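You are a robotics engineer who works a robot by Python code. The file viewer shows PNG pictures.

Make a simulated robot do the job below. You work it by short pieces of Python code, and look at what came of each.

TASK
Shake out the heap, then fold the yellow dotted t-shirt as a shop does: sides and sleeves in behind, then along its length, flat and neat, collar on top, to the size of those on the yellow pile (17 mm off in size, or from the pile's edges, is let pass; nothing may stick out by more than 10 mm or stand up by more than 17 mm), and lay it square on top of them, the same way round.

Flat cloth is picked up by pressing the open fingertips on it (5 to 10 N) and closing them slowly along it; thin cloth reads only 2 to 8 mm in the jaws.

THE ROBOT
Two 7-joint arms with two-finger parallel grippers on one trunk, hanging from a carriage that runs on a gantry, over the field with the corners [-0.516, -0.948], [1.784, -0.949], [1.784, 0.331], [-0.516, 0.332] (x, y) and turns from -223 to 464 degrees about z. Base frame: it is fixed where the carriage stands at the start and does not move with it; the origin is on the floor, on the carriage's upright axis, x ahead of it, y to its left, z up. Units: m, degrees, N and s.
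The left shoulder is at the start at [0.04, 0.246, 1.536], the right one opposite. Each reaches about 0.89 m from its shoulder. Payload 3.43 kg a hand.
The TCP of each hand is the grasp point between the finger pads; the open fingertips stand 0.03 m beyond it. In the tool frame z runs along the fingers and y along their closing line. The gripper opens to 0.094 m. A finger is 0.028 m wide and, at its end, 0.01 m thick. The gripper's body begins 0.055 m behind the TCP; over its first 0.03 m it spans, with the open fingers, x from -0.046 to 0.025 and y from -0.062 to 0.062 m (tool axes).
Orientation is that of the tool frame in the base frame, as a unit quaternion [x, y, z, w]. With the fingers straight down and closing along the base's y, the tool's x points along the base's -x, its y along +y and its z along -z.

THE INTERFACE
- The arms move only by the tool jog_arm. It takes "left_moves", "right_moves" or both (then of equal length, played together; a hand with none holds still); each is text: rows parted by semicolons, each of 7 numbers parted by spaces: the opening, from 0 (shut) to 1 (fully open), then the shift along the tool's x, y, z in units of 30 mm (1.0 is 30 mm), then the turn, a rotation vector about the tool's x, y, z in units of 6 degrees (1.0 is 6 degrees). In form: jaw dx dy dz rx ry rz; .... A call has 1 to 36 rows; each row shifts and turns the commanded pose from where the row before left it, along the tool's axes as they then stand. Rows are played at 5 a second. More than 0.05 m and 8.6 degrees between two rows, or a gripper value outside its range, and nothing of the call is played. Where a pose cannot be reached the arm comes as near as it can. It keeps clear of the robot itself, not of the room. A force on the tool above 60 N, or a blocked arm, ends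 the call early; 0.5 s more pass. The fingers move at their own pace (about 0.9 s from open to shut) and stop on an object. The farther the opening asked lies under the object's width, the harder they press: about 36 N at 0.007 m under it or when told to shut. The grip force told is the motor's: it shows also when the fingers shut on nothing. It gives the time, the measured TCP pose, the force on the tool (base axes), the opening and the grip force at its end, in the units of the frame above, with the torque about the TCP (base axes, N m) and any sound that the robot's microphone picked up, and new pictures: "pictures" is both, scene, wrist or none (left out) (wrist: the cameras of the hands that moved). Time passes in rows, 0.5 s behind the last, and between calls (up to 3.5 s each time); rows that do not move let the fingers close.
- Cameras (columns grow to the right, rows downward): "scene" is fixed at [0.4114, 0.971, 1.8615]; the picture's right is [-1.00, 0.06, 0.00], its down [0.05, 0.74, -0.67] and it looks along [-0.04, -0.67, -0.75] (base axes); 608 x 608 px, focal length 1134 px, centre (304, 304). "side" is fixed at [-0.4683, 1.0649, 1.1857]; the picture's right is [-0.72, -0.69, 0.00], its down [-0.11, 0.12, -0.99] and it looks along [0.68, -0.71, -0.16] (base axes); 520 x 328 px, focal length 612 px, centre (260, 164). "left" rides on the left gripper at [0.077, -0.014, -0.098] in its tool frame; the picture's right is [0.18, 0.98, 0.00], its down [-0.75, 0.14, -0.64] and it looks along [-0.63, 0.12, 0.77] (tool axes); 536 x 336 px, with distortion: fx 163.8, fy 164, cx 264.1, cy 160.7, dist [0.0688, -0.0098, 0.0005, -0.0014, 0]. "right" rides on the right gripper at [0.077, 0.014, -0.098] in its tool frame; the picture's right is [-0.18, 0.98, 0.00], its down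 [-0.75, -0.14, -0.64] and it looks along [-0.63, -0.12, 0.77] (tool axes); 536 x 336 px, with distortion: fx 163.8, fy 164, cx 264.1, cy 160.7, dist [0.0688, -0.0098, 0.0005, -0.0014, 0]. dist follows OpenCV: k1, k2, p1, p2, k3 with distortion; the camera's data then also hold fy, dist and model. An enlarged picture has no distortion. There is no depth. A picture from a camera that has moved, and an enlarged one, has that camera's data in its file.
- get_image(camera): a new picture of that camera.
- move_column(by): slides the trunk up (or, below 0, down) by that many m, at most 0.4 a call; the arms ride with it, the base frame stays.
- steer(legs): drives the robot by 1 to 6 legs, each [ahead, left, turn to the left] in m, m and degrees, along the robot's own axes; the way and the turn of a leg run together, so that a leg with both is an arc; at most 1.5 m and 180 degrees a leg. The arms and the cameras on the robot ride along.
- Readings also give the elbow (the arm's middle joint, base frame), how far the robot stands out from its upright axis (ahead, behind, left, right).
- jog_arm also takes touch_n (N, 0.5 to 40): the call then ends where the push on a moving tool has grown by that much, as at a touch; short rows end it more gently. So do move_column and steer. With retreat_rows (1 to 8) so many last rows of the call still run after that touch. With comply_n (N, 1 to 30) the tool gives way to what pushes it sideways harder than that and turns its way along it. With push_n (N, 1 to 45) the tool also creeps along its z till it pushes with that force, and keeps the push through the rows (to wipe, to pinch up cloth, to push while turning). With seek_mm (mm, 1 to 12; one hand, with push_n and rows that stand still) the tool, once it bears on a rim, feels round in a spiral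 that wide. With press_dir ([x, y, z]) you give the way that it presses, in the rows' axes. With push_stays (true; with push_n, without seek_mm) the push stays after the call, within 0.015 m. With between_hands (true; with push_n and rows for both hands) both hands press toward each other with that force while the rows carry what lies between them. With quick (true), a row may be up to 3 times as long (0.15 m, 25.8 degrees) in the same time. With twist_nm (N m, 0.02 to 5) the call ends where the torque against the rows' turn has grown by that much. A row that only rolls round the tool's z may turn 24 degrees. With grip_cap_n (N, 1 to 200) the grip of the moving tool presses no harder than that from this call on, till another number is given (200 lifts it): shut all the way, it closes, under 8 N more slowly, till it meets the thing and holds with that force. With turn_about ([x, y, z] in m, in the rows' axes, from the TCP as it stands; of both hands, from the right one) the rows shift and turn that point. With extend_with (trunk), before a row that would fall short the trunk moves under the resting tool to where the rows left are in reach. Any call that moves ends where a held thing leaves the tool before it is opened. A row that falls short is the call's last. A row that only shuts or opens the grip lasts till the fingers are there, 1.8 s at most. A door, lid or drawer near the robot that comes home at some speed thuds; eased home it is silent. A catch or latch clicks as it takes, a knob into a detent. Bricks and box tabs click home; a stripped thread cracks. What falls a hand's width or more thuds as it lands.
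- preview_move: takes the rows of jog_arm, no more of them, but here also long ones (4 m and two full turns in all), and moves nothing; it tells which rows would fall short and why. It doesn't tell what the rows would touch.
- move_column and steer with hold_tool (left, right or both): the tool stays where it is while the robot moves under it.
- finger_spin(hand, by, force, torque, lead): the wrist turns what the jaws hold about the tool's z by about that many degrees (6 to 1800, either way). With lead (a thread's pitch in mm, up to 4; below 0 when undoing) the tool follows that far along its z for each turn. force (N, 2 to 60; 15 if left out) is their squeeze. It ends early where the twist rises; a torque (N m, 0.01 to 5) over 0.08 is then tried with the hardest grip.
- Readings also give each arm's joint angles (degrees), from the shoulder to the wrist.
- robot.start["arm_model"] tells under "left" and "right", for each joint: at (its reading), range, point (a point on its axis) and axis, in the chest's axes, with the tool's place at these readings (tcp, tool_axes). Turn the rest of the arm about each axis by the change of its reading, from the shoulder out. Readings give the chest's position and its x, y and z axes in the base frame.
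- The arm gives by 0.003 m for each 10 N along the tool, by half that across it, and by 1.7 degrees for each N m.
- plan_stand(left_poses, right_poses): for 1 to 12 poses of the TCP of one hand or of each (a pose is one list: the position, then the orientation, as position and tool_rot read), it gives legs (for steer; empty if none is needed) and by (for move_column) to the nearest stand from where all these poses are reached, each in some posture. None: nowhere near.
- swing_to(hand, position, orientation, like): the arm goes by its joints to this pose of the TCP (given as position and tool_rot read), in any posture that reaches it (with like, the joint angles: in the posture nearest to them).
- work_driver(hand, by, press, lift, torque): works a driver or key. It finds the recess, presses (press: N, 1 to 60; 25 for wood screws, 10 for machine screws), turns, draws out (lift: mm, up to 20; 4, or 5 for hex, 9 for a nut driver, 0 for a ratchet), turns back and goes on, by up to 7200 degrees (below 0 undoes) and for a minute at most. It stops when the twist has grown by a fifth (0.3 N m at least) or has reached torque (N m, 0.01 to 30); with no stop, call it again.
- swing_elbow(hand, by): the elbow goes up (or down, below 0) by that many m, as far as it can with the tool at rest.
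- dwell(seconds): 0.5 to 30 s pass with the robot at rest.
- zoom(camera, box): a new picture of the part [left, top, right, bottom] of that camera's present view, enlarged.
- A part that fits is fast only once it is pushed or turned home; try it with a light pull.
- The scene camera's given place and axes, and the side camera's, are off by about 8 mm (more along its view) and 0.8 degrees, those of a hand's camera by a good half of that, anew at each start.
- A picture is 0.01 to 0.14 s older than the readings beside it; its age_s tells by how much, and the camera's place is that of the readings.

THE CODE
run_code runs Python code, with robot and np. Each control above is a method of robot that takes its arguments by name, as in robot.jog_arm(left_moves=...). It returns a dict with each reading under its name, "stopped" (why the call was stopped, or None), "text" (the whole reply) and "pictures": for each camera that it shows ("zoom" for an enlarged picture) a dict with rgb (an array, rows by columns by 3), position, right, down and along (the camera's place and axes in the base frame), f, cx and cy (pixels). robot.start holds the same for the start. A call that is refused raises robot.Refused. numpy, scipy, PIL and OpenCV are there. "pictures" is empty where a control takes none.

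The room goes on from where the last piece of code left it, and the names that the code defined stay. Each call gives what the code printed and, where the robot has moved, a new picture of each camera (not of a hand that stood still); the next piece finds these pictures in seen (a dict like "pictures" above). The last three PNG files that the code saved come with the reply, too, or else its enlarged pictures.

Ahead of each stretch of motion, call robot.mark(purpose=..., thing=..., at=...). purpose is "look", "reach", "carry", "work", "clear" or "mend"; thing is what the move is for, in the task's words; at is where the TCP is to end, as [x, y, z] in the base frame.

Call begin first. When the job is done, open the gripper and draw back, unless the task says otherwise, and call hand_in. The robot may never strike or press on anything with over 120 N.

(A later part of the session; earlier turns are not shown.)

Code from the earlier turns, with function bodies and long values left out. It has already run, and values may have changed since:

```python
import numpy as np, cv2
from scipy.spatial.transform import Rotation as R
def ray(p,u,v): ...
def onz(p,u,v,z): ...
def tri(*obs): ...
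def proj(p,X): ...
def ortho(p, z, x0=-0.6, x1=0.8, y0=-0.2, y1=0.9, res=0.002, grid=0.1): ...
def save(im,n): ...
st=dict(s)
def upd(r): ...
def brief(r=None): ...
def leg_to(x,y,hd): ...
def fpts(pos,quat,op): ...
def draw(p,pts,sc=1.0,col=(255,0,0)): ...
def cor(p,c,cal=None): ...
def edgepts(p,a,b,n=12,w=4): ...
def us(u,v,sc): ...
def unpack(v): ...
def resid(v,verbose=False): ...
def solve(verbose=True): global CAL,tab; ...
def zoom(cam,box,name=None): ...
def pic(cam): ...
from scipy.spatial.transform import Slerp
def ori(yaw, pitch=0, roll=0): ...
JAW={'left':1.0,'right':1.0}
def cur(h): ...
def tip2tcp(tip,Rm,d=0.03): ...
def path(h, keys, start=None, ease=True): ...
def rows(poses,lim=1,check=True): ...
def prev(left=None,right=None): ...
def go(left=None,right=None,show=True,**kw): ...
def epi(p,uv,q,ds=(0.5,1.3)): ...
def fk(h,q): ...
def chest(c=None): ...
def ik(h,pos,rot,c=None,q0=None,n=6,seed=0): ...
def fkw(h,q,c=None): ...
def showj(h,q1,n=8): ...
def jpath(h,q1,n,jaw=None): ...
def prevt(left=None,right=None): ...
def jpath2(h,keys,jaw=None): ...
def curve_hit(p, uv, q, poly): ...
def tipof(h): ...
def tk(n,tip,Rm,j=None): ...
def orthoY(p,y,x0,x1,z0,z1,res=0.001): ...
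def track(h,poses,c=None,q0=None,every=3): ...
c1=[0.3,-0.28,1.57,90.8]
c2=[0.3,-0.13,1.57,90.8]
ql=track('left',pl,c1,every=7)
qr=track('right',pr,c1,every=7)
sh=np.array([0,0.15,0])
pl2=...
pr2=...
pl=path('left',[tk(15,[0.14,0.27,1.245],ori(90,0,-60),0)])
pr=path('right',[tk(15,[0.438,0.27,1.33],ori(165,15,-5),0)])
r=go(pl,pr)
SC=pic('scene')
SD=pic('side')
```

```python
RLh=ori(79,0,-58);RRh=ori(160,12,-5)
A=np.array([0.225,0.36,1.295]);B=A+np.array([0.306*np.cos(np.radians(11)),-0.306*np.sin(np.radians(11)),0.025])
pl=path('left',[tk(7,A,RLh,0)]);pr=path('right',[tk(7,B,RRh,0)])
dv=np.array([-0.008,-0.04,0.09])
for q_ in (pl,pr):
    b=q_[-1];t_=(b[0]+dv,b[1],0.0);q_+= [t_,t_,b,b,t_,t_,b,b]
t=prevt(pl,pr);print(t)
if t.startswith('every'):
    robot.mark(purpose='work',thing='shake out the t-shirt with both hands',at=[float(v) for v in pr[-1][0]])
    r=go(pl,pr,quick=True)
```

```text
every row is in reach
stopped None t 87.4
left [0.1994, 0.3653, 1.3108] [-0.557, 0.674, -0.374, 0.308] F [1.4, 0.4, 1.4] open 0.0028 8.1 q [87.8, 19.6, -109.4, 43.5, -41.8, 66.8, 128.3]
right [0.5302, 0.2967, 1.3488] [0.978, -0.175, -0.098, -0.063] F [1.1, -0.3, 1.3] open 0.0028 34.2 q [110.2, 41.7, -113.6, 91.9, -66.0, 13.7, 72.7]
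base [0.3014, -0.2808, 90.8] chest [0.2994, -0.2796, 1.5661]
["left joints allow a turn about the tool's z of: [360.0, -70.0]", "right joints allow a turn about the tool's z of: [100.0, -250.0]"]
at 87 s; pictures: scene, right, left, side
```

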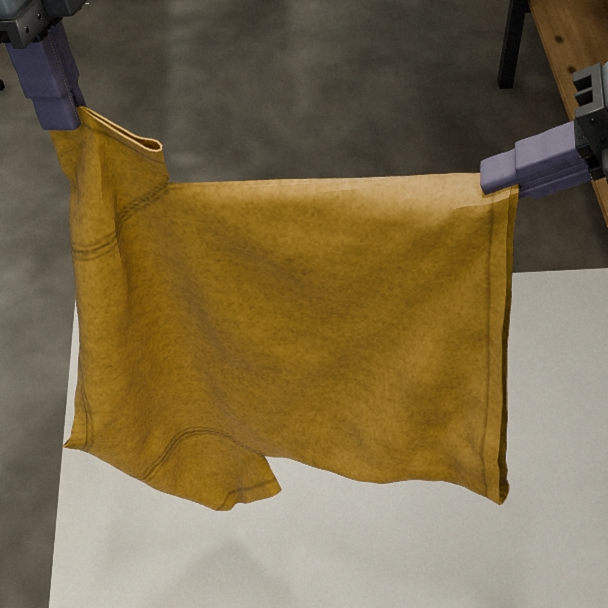

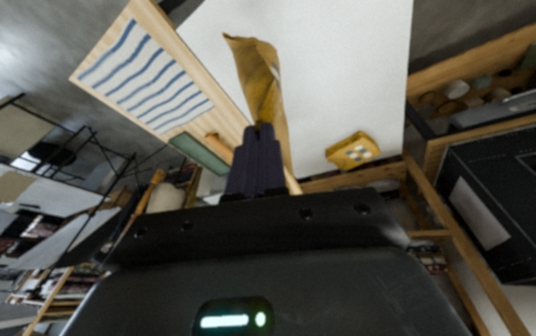

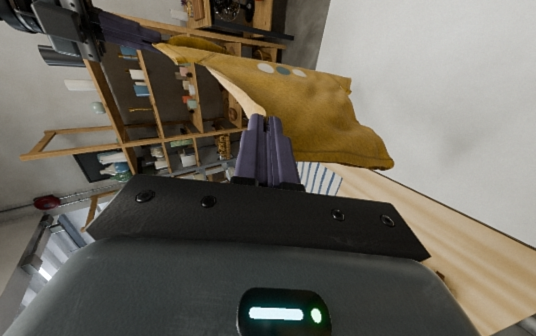

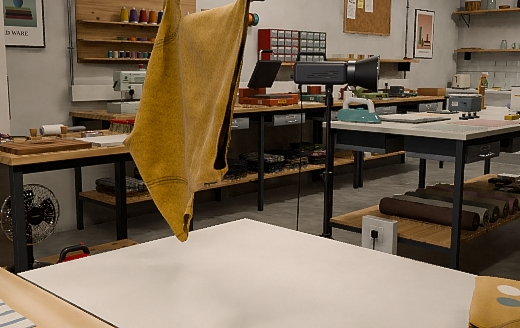

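```python
robot.mark(purpose='carry',thing='the t-shirt, to lay it face down on the table',at=[0.445,0.02,0.84])
r=upd(robot.steer(legs=[[0.205,-0.003,0]]));brief(r)
print(tipof('left'),tipof('right'))
RLe=ori(90,0,-40);RRe=ori(140,8,-28)
pl=path('left',[tk(3,[0.222,0.555,1.23],RLh),tk(5,[0.20,0.44,1.135],ori(82,0,-55)),tk(6,[0.175,0.30,0.99],ori(85,0,-50)),tk(5,[0.152,0.18,0.87],ori(88,0,-44)),tk(5,[0.14,0.12,0.815],RLe)])
pr=path('right',[tk(3,[0.522,0.497,1.255],RRh),tk(5,[0.50,0.382,1.16],ori(155,11,-10)),tk(6,[0.475,0.24,1.015],ori(150,10,-16)),tk(5,[0.452,0.115,0.89],ori(145,9,-22)),tk(5,[0.44,0.035,0.815],RRe)])
print(prevt(pl,pr));_=rows(pl),rows(pr)
```

```text
stopped None t 89.4
left [0.1999, 0.5718, 1.3111] [-0.558, 0.674, -0.373, 0.308] F [2.5, 0.4, 0.4] open 0.0028 7.8 q [87.9, 19.7, -109.4, 43.6, -41.9, 66.7, 128.3]
right [0.5306, 0.503, 1.3487] [0.978, -0.175, -0.097, -0.063] F [0.9, 1.1, -0.3] open 0.0028 34.5 q [110.2, 41.7, -113.6, 91.9, -66.0, 13.8, 72.7]
base [0.2996, -0.073, 90.7] chest [0.2998, -0.0732, 1.5661]
[0.22485272 0.56702597 1.29514473] [0.52557199 0.50771304 1.31950229]
every row is in reach
at 90 s; pictures: scene, right, left, side
```

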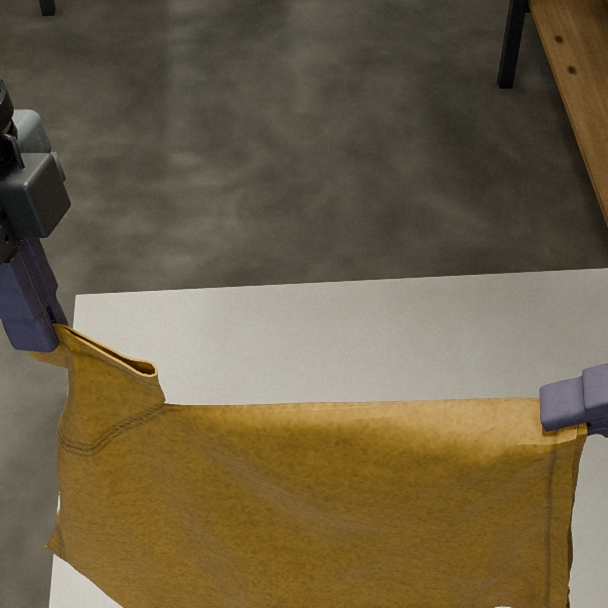

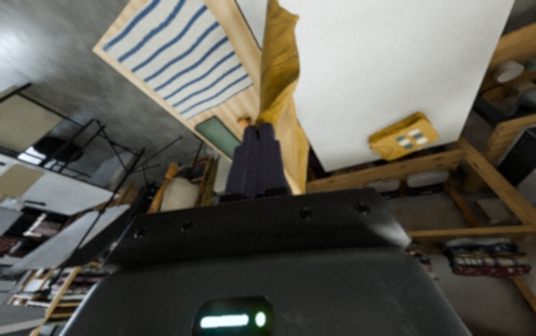

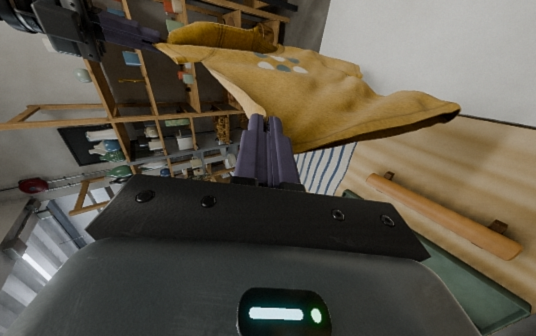

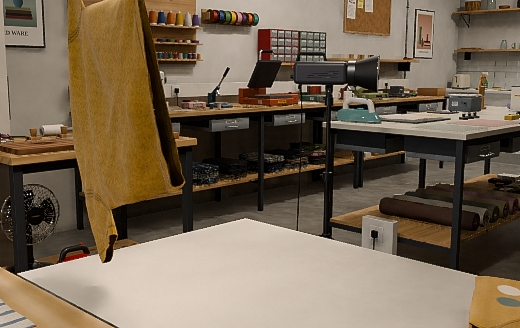

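```python
r=go(pl,pr)
```

```text
stopped None t 98.6
left [0.1208, 0.1211, 0.8382] [-0.663, 0.665, -0.241, 0.243] F [1.4, 0.4, 0.7] open 0.0028 8.0 q [27.0, 40.2, -109.9, 71.1, -0.9, 13.1, 109.5]
right [0.4339, 0.0227, 0.8414] [0.905, -0.346, 0.019, -0.248] F [-0.5, 2.7, -0.2] open 0.0024 34.1 q [28.5, 11.3, -138.4, 79.0, -10.0, -77.8, 97.5]
base [0.2996, -0.0725, 90.7] chest [0.2998, -0.0725, 1.5663]
["left joints allow a turn about the tool's z of: [300.0, -170.0]", "right joints allow a turn about the tool's z of: [220.0, -310.0]"]
at 99 s; pictures: scene, right, left, side
```

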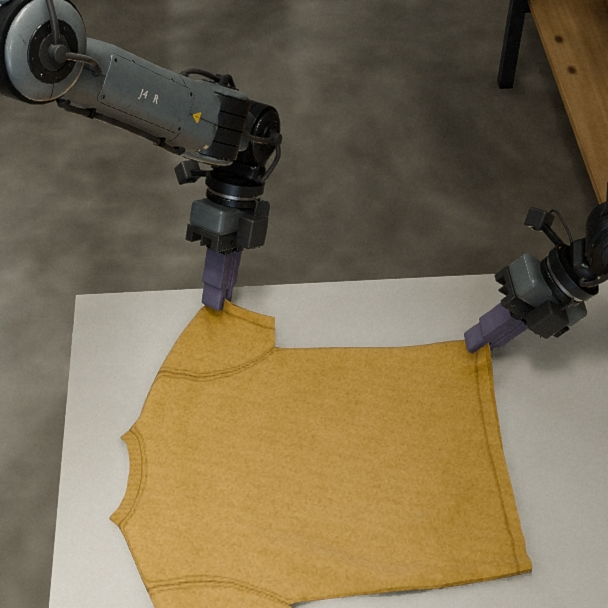

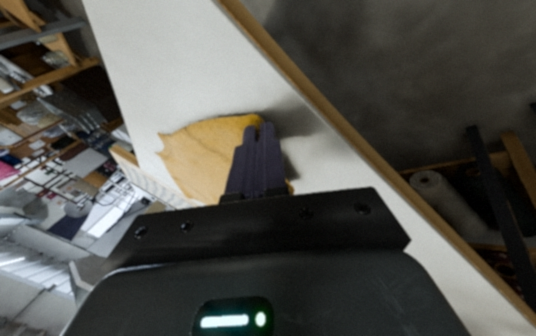

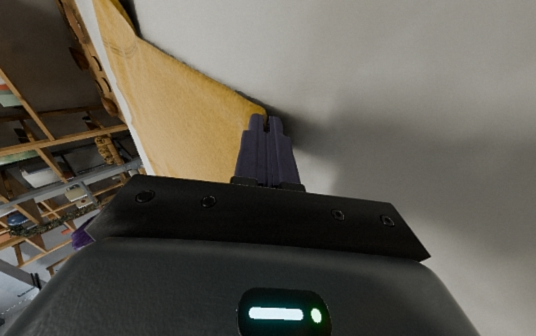

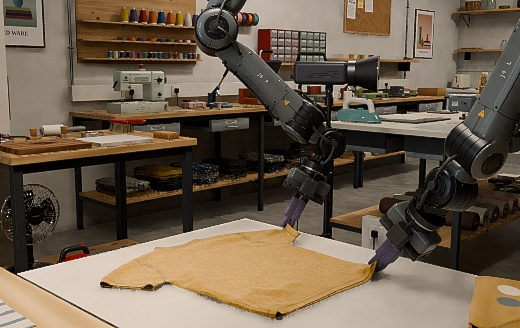

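```python
SC=zoom('scene',[80,230,580,608]);SD=zoom('side',[80,195,400,328],'c.png')
save(ortho(SC,0.805,0.05,0.62,-0.02,0.55,0.0006,0.05),'a.png');save(ortho(SD,0.805,0.05,0.62,-0.02,0.55,0.0006,0.05),'b.png')
```

```text
at 99 s; pictures: c.png, a.png, b.png
```

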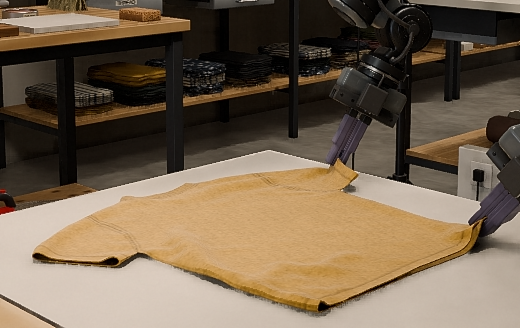

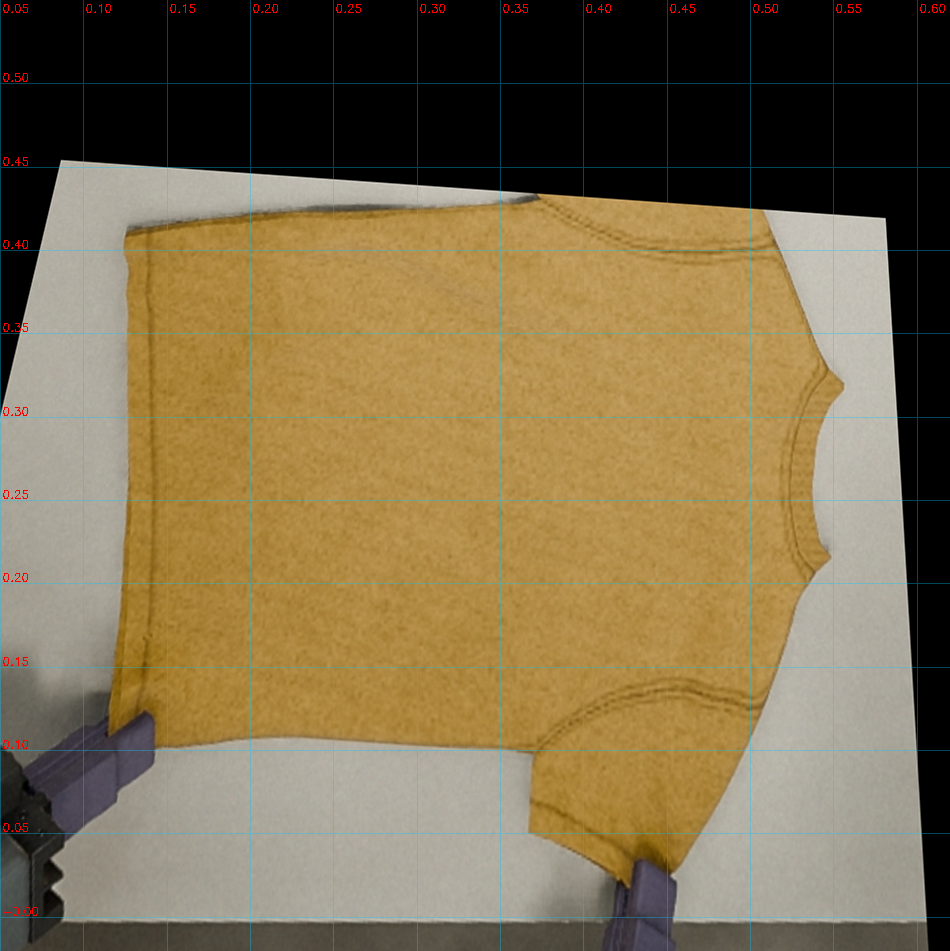

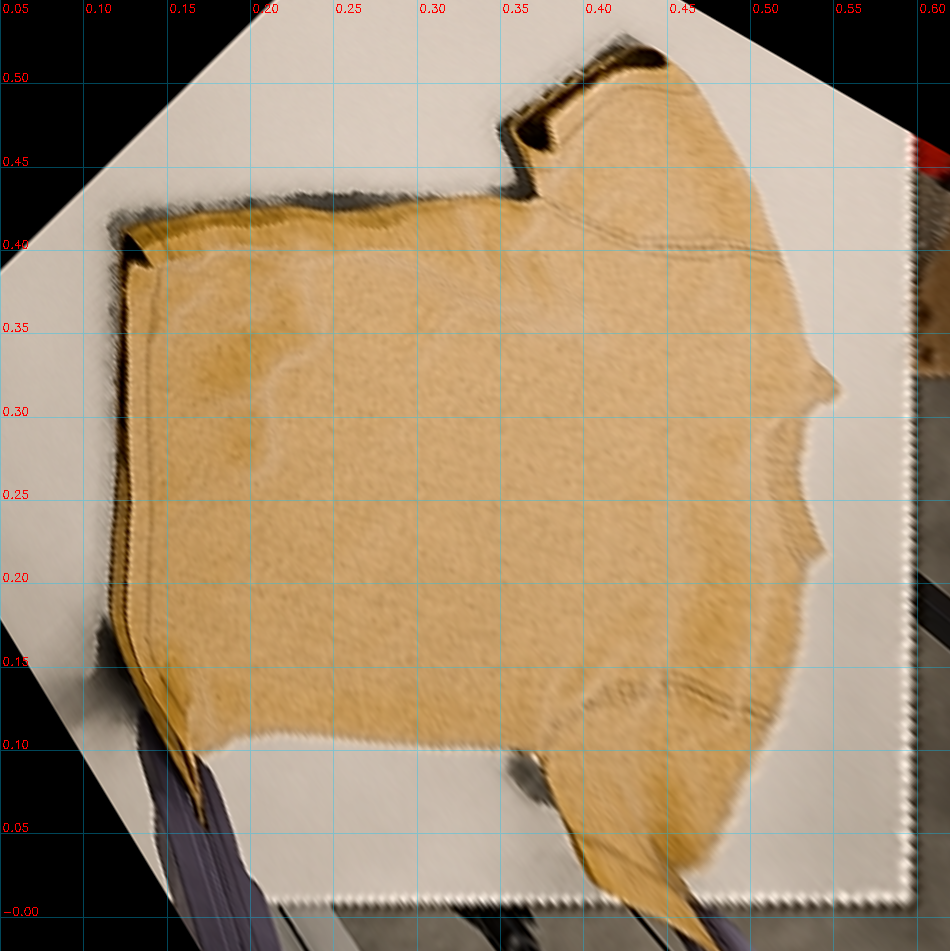

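```python
tl,tr=tipof('left'),tipof('right');RL0=cur('left')[1];RR0=cur('right')[1]
def arcposes(h,t0,t1,H,rotf,n,jaw=None):
    out=[]
    for t in np.linspace(0,1,n+1):
        e=0.6*t+0.4*(3*t*t-2*t**3);th=np.pi*e;k=(1-np.cos(th))/2
        tp=np.array(t0)+(np.array(t1)-t0)*k+[0,0,H*np.sin(th)];Rm=rotf(e);out.append((tip2tcp(tp,Rm),Rm,JAW[h] if jaw is None else jaw))
    out[0]=(*cur(h),JAW[h]);return out
def slerpf(Rs,ts=None):
    sl=Slerp(ts or np.linspace(0,1,len(Rs)),R.concatenate(Rs));return lambda e: sl(float(np.clip(e,0,1)))
for ang in(175,165):
  for tilt in(20,10):
    pl=arcposes('left',tl,[0.139,0.221,0.821],0.045,lambda e:RL0*R.from_euler('z',-ang*e,degrees=True),26)
    pr=arcposes('right',tr,[0.436,0.314,0.824],0.115,slerpf([RR0,ori(178,-12,-3),ori(210,0,tilt)]),26)
    print(ang,tilt,prevt(pl,pr))
```

```text
175 20 every row is in reach
175 10 every row is in reach
165 20 every row is in reach
165 10 every row is in reach
at 99 s; pictures: scene, side
```

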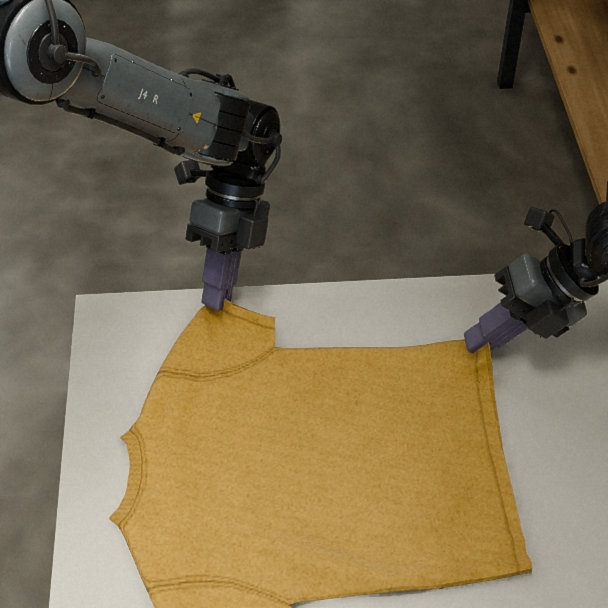

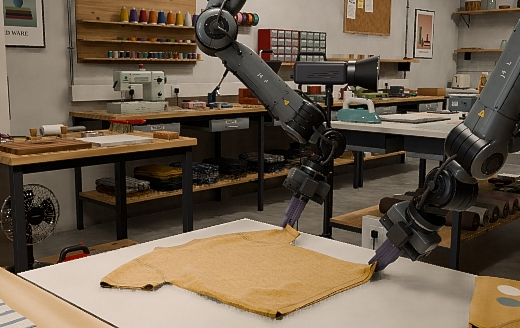

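```python
rotL=lambda e:R.from_euler('y',-(14*np.sin(np.pi*e)+3*e),degrees=True)*RL0*R.from_euler('z',-175*e,degrees=True)
pl=arcposes('left',tl,[0.139,0.221,0.821],0.047,rotL,27)
pr=arcposes('right',tr,[0.436,0.314,0.824],0.115,slerpf([RR0,ori(178,-12,-3),ori(210,0,22)]),27)
print(np.round(rotL(.5).apply([0,0,1]),2))
t=prevt(pl,pr);print(t);_=rows(pl),rows(pr)
if t.startswith('every'):
    robot.mark(purpose='work',thing='fold the near side and sleeve of the t-shirt in behind',at=[float(v) for v in pr[-1][0]])
    r=go(pl,pr)
    SC=zoom('scene',[80,230,580,608]);save(ortho(SC,0.81,0.05,0.62,0.05,0.47,0.0006,0.05),'a.png');SD=zoom('side',[80,195,400,328],'c.png')
```

```text
[ 0.82  0.   -0.57]
every row is in reach
stopped None t 104.9
left [0.1186, 0.221, 0.8424] [0.686, 0.629, 0.269, 0.248] F [0.9, 1.7, 1.6] open 0.0028 7.3 q [5.1, -9.0, 51.2, 46.6, -53.2, -68.6, 172.1]
right [0.431, 0.3222, 0.8526] [0.949, 0.254, 0.051, 0.182] F [0.4, -0.6, 0.4] open 0.0024 34.0 q [35.4, -6.9, -33.4, 9.3, -29.2, -62.1, -66.8]
base [0.2996, -0.0725, 90.7] chest [0.2999, -0.0727, 1.5664]
["left joints allow a turn about the tool's z of: [360.0, -10.0]", "right joints allow a turn about the tool's z of: [240.0, -100.0]"]
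at 105 s; pictures: scene, right, left, side, a.png, c.png
```

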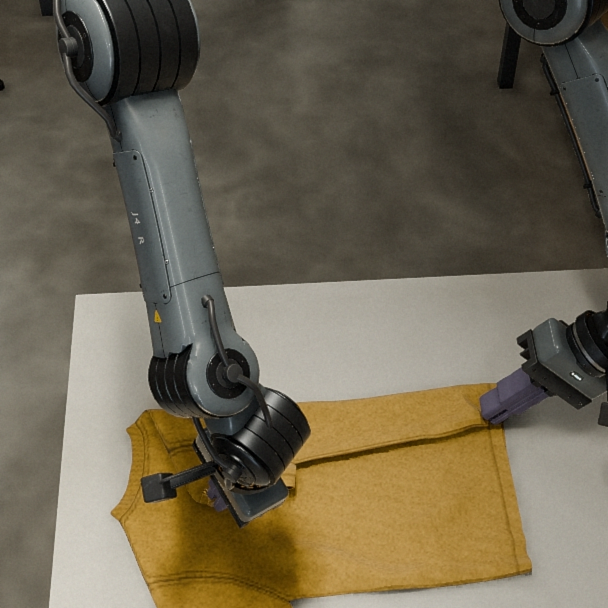

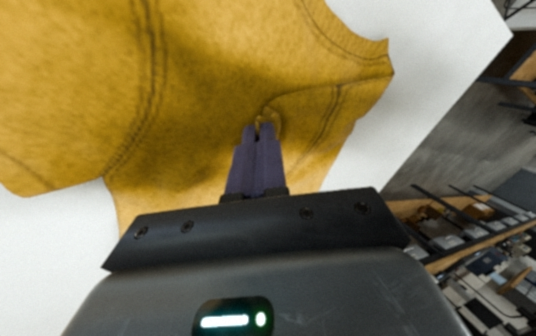

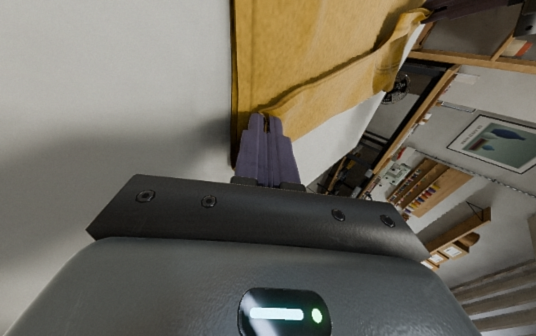

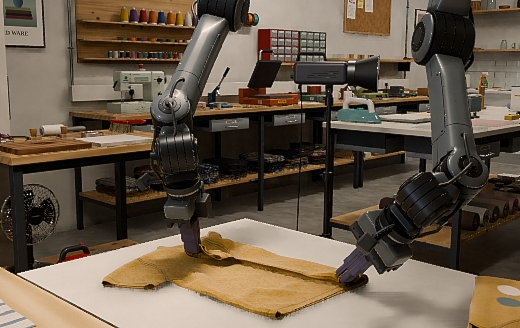

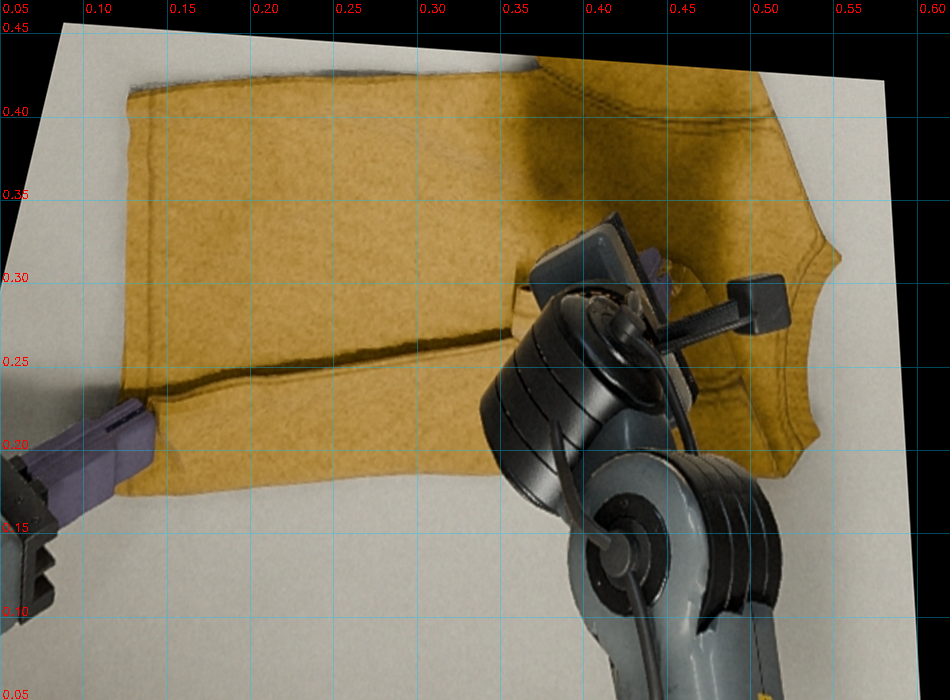

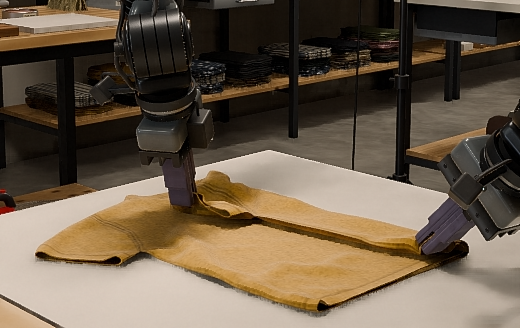

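```python
tr=tipof('right');RR0=cur('right')[1]
pr=path('right',[tk(3,tr+[0.003,-0.013,0.012],RR0),tk(3,tr+[0.006,-0.022,-0.002],RR0)])
r=go(right=pr)
SC=zoom('scene',[80,230,580,608]);save(ortho(SC,0.815,0.05,0.62,0.05,0.47,0.0006,0.05),'a.png')
RC=pic('right');save(ortho(RC,0.812,0.3,0.62,0.1,0.55,0.0006,0.05),'b.png')
SD=zoom('side',[170,205,300,290],'c.png')
```

```text
stopped None t 106.8
left [0.1186, 0.2209, 0.8424] [0.686, 0.629, 0.27, 0.247] F [1.5, 1.3, 0.6] open 0.0028 7.9 q [5.0, -9.1, 51.3, 46.8, -53.5, -68.7, 172.3]
right [0.4372, 0.3009, 0.8509] [0.948, 0.254, 0.05, 0.184] F [2.3, 0.9, 3.0] open 0.0024 34.2 q [30.5, -1.8, -37.7, 21.1, -42.3, -63.7, -52.5]
base [0.2996, -0.0725, 90.7] chest [0.2998, -0.0727, 1.5657]
["right joints allow a turn about the tool's z of: [180.0, -120.0]"]
at 107 s; pictures: scene, right, side, a.png, b.png, c.png
```

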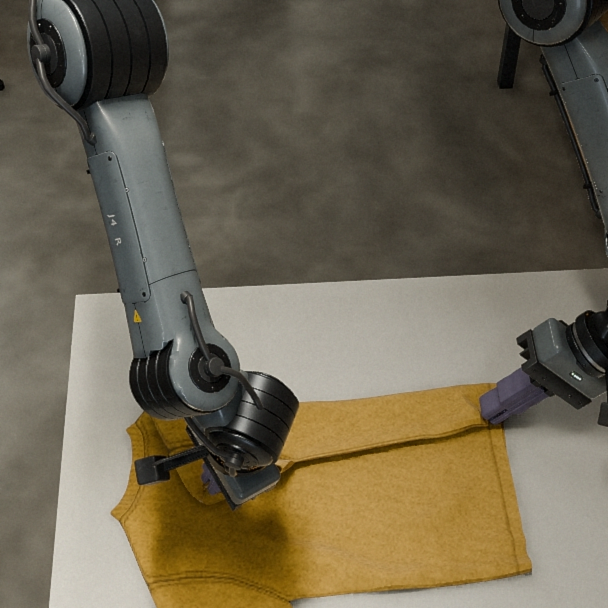

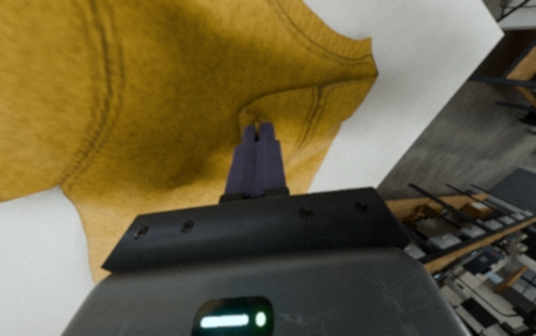

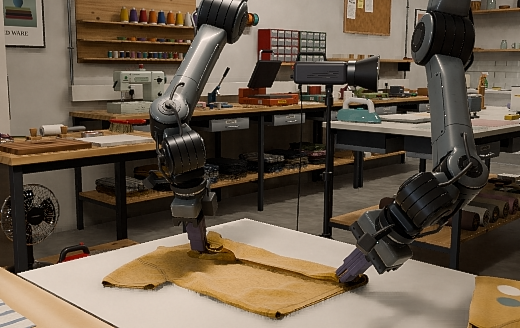

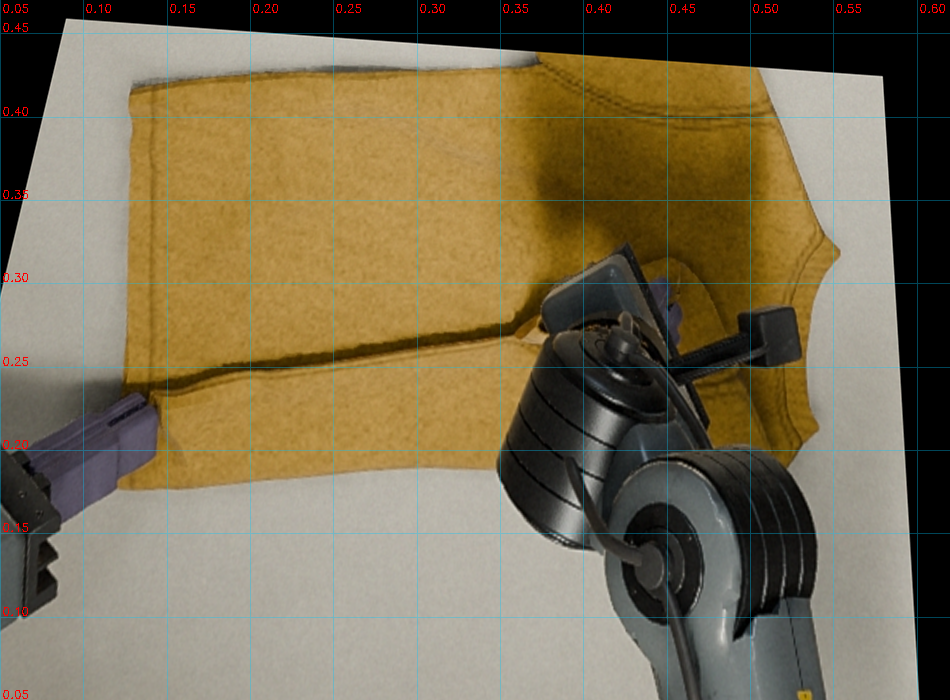

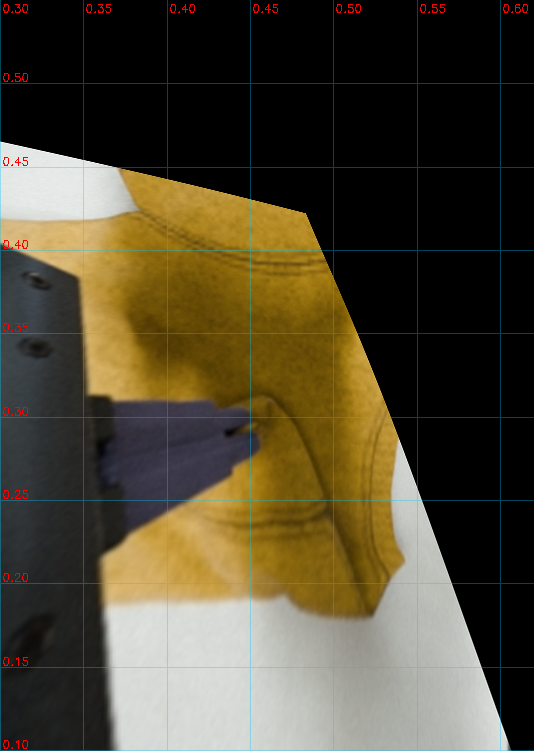

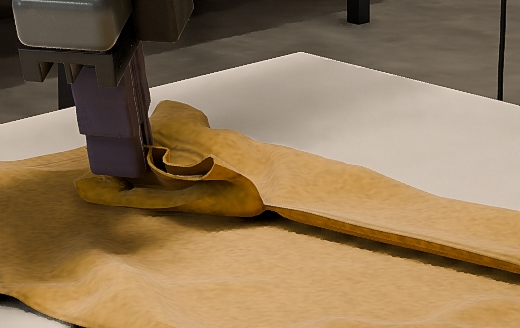

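```python
tl=tipof('left');RL0=cur('left')[1]
for tilt in(38,30,22):
    Re=ori(210,0,tilt)
    pr=path('right',[tk(4,[0.44,0.265,0.885],ori(203,-4,14)),tk(4,[0.44,0.195,0.95],ori(190,-10,3)),tk(3,[0.44,0.150,0.918],ori(185,-10,0)),tk(3,[0.44,0.195,0.895],ori(192,-8,8)),tk(4,[0.439,0.26,0.858],ori(203,-3,tilt-10)),tk(5,[0.438,0.316,0.826],Re)])
    pl=path('left',[tk(4,tl+[0,-0.008,0.01],RL0),tk(4,tl+[0,-0.028,0.025],RL0),tk(3,tl+[0,-0.04,0.022],RL0),tk(3,tl+[0,-0.03,0.017],RL0),tk(4,tl+[0,-0.012,0.008],RL0),tk(5,tl+[0,0.002,0.0],RL0)])
    t=prevt(pl,pr);print(tilt,t)
    if t.startswith('every'): break
if t.startswith('every'):
    robot.mark(purpose='mend',thing='the near side fold of the t-shirt, laid too far in',at=[float(v) for v in pr[-1][0]])
    r=go(pl,pr)
    SC=zoom('scene',[80,230,580,608]);save(ortho(SC,0.815,0.05,0.62,0.05,0.47,0.0006,0.05),'a.png')
    RC=pic('right');save(ortho(RC,0.812,0.3,0.62,0.1,0.55,0.0006,0.05),'b.png')
    SD=zoom('side',[170,205,300,290],'c.png')
```

```text
38 left hand would fall short: row 6, 7, 8 (row 6: the arm would meet the robot's body; short by 0.006 m and 0.0 degrees; another posture of the arm reaches the last pose; with extend_with the robot looks for a place from which the rows are in reach)
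right hand would fall short: row 21, 22, 23 (row 21: the arm is stretched; short by 0.017 m and 3.0 degrees; the last pose is in reach with the trunk moved by -0.15 m; with extend_with the robot looks for a place from which the rows are in reach)
30 left hand would fall short: row 6, 7, 8 (row 6: the arm would meet the robot's body; short by 0.006 m and 0.0 degrees; another posture of the arm reaches the last pose; with extend_with the robot looks for a place from which the rows are in reach)
right hand would fall short: row 22, 23 (row 22: the arm is stretched; short by 0.008 m and 1.0 degrees; the last pose is in reach with the trunk moved by -0.1 m; with extend_with the robot looks for a place from which the rows are in reach)
22 left hand would fall short: row 6, 7, 8 (row 6: the arm would meet the robot's body; short by 0.006 m and 0.0 degrees; another posture of the arm reaches the last pose; with extend_with the robot looks for a place from which the rows are in reach)
at 107 s; pictures: scene, side
```

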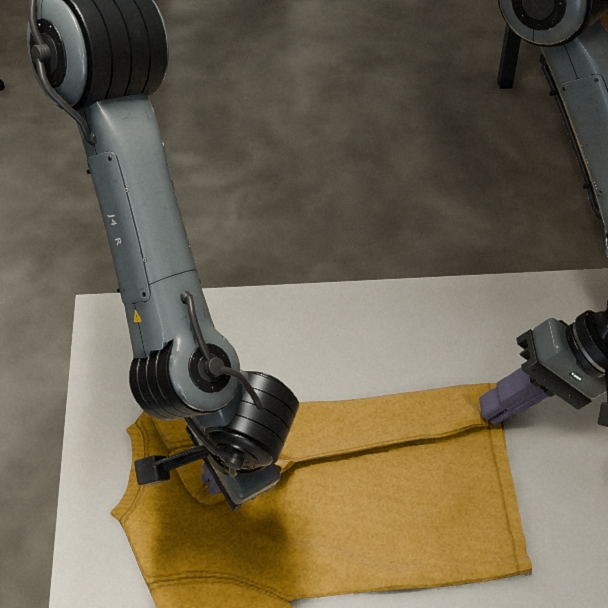

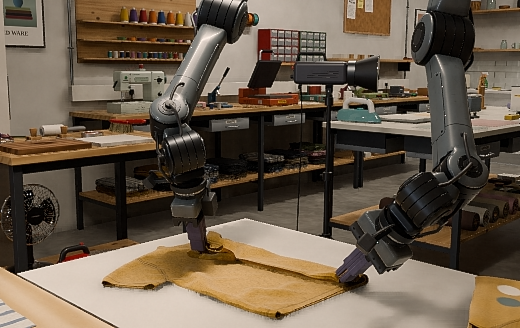

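```python
Re=ori(210,0,24);rz=lambda a:RL0*R.from_euler('z',a,degrees=True)
pr=path('right',[tk(4,[0.44,0.265,0.885],ori(203,-4,14)),tk(4,[0.44,0.195,0.95],ori(190,-10,3)),tk(3,[0.44,0.150,0.918],ori(185,-10,0)),tk(3,[0.44,0.195,0.895],ori(192,-8,8)),tk(4,[0.439,0.26,0.858],ori(203,-3,17)),tk(5,[0.438,0.316,0.826],Re)])
pl=path('left',[tk(4,tl+[0,-0.008,0.01],rz(15)),tk(4,tl+[0,-0.028,0.025],rz(40)),tk(3,tl+[0,-0.04,0.022],rz(52)),tk(3,tl+[0,-0.03,0.017],rz(42)),tk(4,tl+[0,-0.012,0.008],rz(22)),tk(5,tl+[0,0.002,0.0],rz(5))])
t=prevt(pl,pr);print(t)
if t.startswith('every'):
    robot.mark(purpose='mend',thing='the near side fold of the t-shirt, laid too far in',at=[float(v) for v in pr[-1][0]])
    r=go(pl,pr)
    SC=zoom('scene',[80,230,580,608]);save(ortho(SC,0.815,0.05,0.62,0.05,0.47,0.0006,0.05),'a.png')
    RC=pic('right');save(ortho(RC,0.812,0.3,0.62,0.1,0.55,0.0006,0.05),'b.png')
    SD=zoom('side',[170,205,300,290],'c.png')
```

```text
every row is in reach
stopped None t 112.1
left [0.1185, 0.2225, 0.8421] [0.713, 0.598, 0.28, 0.236] F [2.1, 0.8, 0.9] open 0.0028 7.7 q [6.0, -11.5, 55.2, 48.5, -48.1, -72.2, 160.2]
right [0.4313, 0.3266, 0.8536] [0.946, 0.251, 0.054, 0.198] F [-0.5, 0.3, 2.2] open 0.0024 34.6 q [33.9, -8.8, -24.4, 10.2, -11.4, -67.9, -85.6]
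base [0.2996, -0.0725, 90.7] chest [0.2997, -0.0727, 1.5662]
["left joints allow a turn about the tool's z of: [360.0, -10.0]", "right joints allow a turn about the tool's z of: [280.0, -90.0]"]
at 112 s; pictures: scene, right, left, side, a.png, b.png, c.png
```

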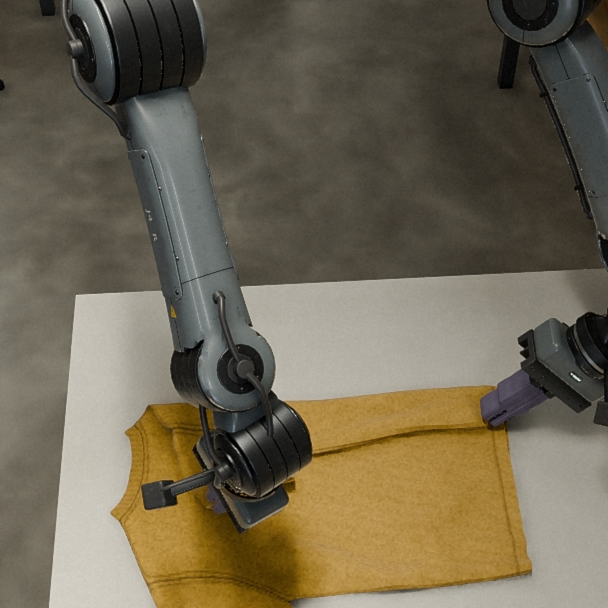

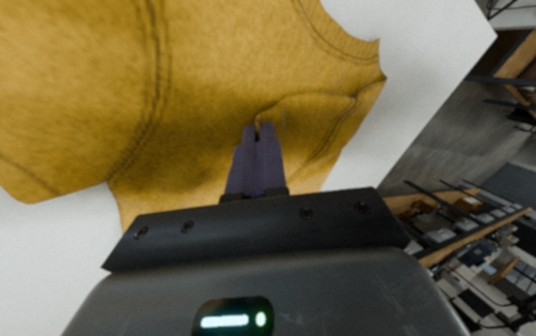

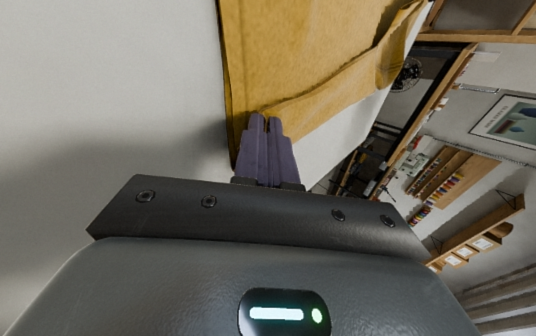

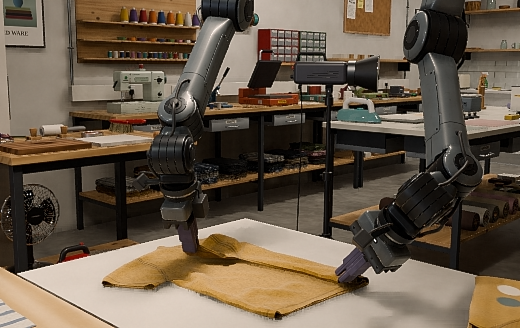

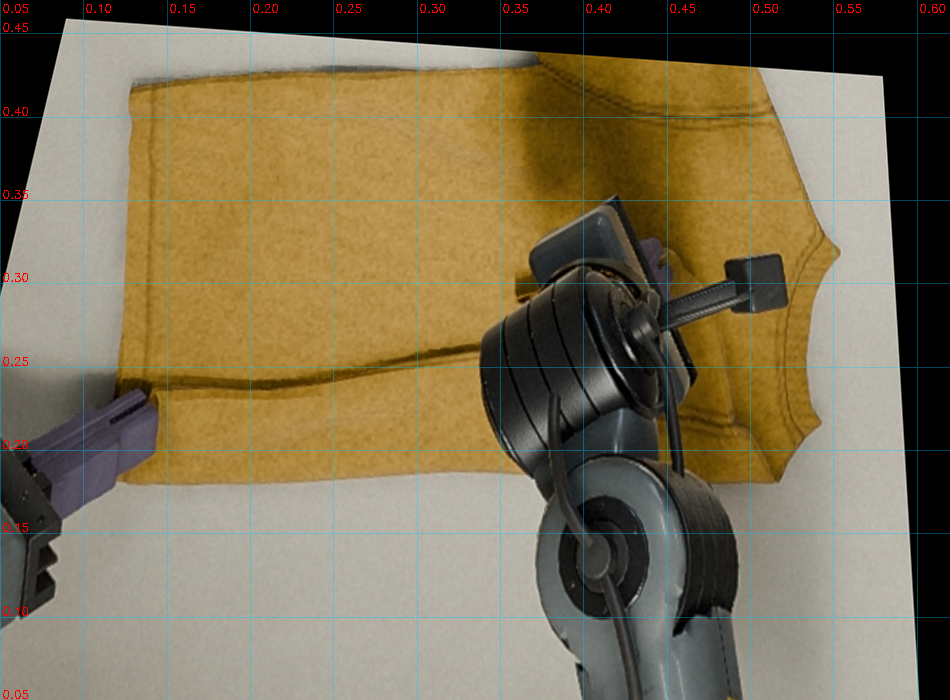

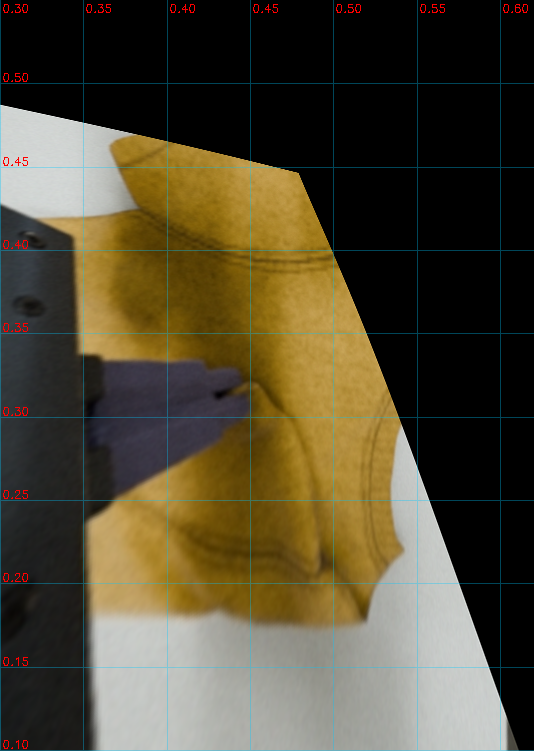

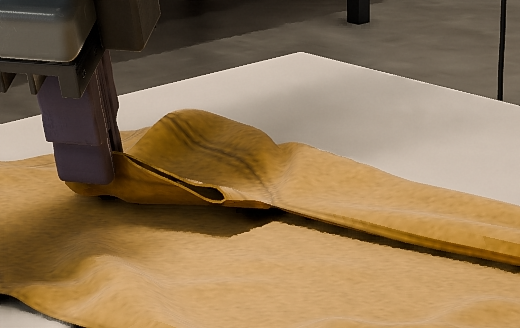

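```python
ZC=zoom('right',[230,40,410,170],'a.png');ZL=zoom('left',[300,0,450,110],'b.png');ZA=zoom('scene',[100,380,240,520],'c.png')
uv=proj(RC,[0.492,0.209,0.812]);print(tri((RC,*uv),(SD,166,115)))
```

```text
(array([0.49120109, 0.21961411, 0.82256106]), [0.0019, 0.0019])
at 112 s; pictures: a.png, b.png, c.png
```

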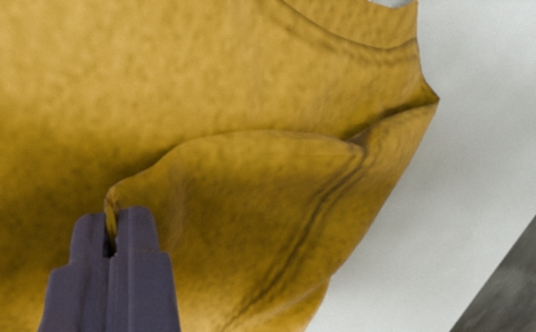

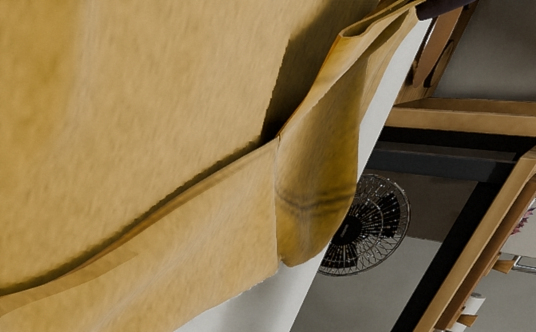

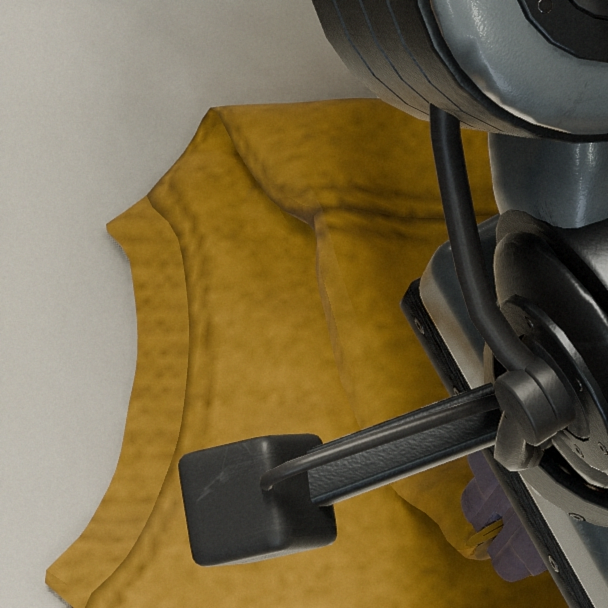

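```python
pL,RL0=cur('left');dL=RL0.apply([0,0,1])
pl=path('left',[(2,pL+[0,0,0.003],None,0.22),(1,None,None,0.22),(3,pL-0.035*dL+[-0.01,0,0.003],None,0.25),(7,[0.10,0.32,0.99],ori(225,0,20),0.45),(7,[0.143,0.41,1.06],ori(182,0,0),0.5)])
t=prevt(left=pl);print(t);_=rows(pl)
if t.startswith('every'):
    robot.mark(purpose='reach',thing='the far hem corner of the t-shirt',at=[0.143,0.41,0.833])
    r=go(left=pl,show=False)
    r=upd(robot.move_column(by=-0.14,hold_tool='right'));brief(r)
    SD=zoom('side',[170,205,390,320],'c.png')
```

```text
left hand would fall short: row 8, 9, 10, 11, 12 (row 8: the arm would meet the robot's body; short by 0.009 m and 2.0 degrees; another posture of the arm reaches the last pose; with extend_with the robot looks for a place from which the rows are in reach)
at 112 s; pictures: scene, side
```

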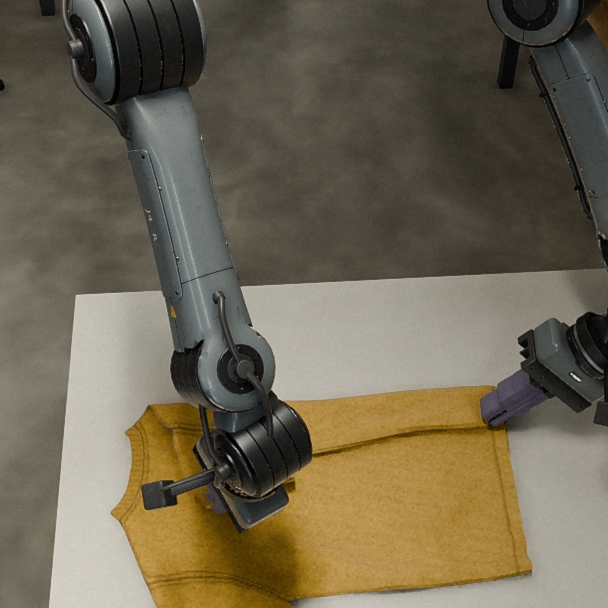

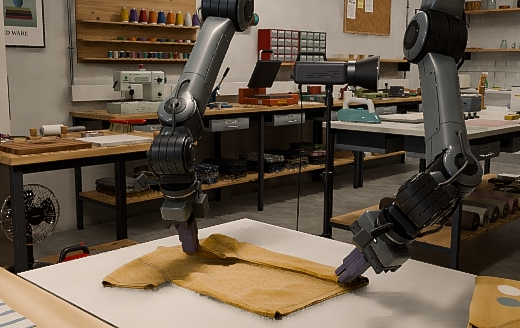

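```python
ok=None
for mid,om in(([0.11,0.30,0.93],(235,0,5)),([0.12,0.33,0.94],(230,0,0)),([0.10,0.33,0.94],(225,-10,5)),([0.10,0.34,0.93],(220,-15,0)),([0.08,0.32,0.94],(230,-10,0))):
    pl=path('left',[(2,pL+[0,0,0.003],None,0.22),(1,None,None,0.22),(3,pL-0.035*dL+[-0.01,0,0.003],None,0.25),(9,mid,ori(*om),0.45),(8,[0.143,0.41,1.05],ori(182,0,0),0.5)])
    t=prevt(left=pl);print(mid,om,t)
    if t.startswith('every'): ok=pl;break
if ok:
    _=rows(pl)
    robot.mark(purpose='reach',thing='the far hem corner of the t-shirt',at=[0.143,0.41,0.833])
    r=go(left=pl,show=False)
    r=upd(robot.move_column(by=-0.14,hold_tool='right'));brief(r)
    SD=zoom('side',[170,205,390,320],'c.png')
```

```text
[0.11, 0.3, 0.93] (235, 0, 5) left hand would fall short: row 9, 10, 11, 12, 13, 14, 15 (row 9: the arm would meet the robot's body; short by 0.005 m and 2.0 degrees; another posture of the arm reaches the last pose; with extend_with the robot looks for a place from which the rows are in reach)
[0.12, 0.33, 0.94] (230, 0, 0) left hand would fall short: row 9, 10 (row 9: the arm would meet the robot's body; short by 0.013 m and 5.0 degrees; another posture of the arm reaches the last pose; with extend_with the robot looks for a place from which the rows are in reach)
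[0.1, 0.33, 0.94] (225, -10, 5) every row is in reach
stopped None t 120.4
left [0.1426, 0.4098, 0.9263] [1.0, 0.018, 0.002, -0.002] F [-0.3, 0.5, 0.0] open 0.0479 0.1 q [12.4, -4.3, -1.8, 81.8, -40.9, -95.5, 134.9]
right [0.4314, 0.3268, 0.8543] [0.946, 0.251, 0.054, 0.198] F [1.4, 2.1, 1.0] open 0.0024 34.4 q [24.2, -7.3, 0.4, 45.4, -83.9, -106.9, -28.1]
base [0.2996, -0.0725, 90.7] chest [0.2998, -0.0726, 1.4416]
at 120 s; pictures: scene, left, side, c.png
```

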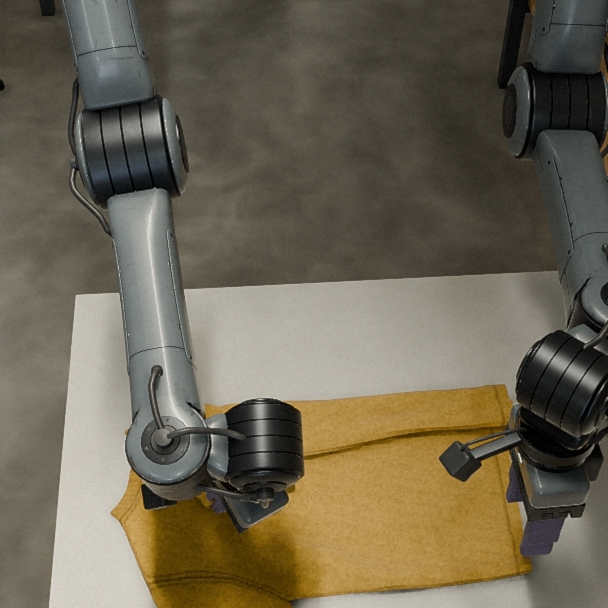

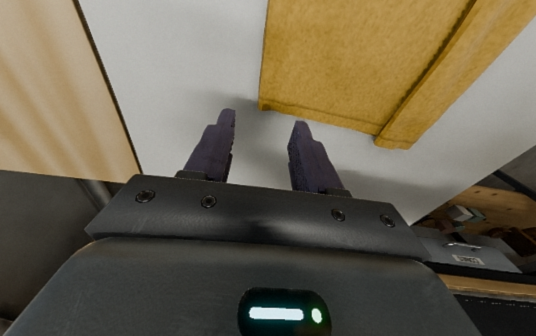

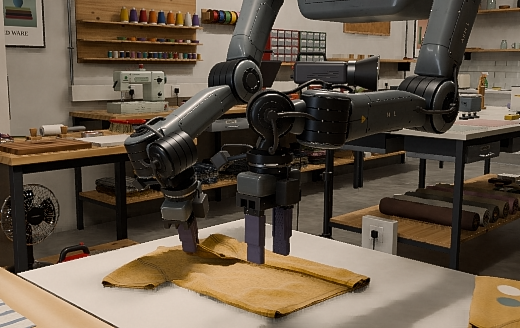

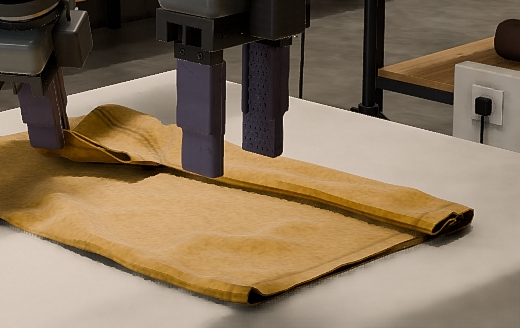

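```python
tr=tipof('right');RR0=cur('right')[1];ok=None
for o1,o2 in((ori(210,0,24),ori(210,0,20)),(ori(210,0,20),ori(210,0,14)),(ori(210,-5,16),ori(210,-5,10)),(ori(210,-10,18),ori(210,-10,14))):
    pr=path('right',[tk(3,tr+[0.004,0.014,-0.001],o1,0),tk(2,tr+[0.004,0.015,-0.001],o1,0.2),tk(1,tr+[0.003,0.016,-0.001],o1,0.2),tk(4,tr+[-0.008,0.045,0.004],o2,0.22),tk(8,[0.425,0.495,0.89],ori(210,0,0),0.5)])
    t=prevt(right=pr);print(t)
    if t.startswith('every'): ok=pr;break
if ok:
    robot.mark(purpose='reach',thing='the far sleeve of the t-shirt',at=[0.425,0.50,0.833])
    r=go(right=pr)
    SC=zoom('scene',[80,230,580,608]);save(ortho(SC,0.815,0.05,0.62,0.05,0.47,0.0006,0.05),'a.png')
    RC=pic('right');save(ortho(RC,0.808,0.25,0.62,0.1,0.6,0.0006,0.05),'b.png')
    SD=zoom('side',[90,205,300,320],'c.png')
```

```text
every row is in reach
stopped None t 125.4
left [0.1424, 0.4095, 0.9258] [1.0, 0.018, 0.002, -0.002] F [1.1, 1.0, -0.5] open 0.0479 0.0 q [12.4, -4.2, -1.9, 81.7, -40.9, -95.3, 135.0]
right [0.4249, 0.4952, 0.9192] [0.965, 0.261, 0.001, 0.003] F [1.0, -1.7, 0.1] open 0.0473 0.0 q [36.8, 1.7, -15.6, 47.9, -59.2, -77.8, -49.4]
base [0.2996, -0.0725, 90.7] chest [0.2998, -0.0727, 1.4418]
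["right joints allow a turn about the tool's z of: [290.0, -210.0]"]
at 125 s; pictures: scene, right, side, a.png, b.png, c.png
```

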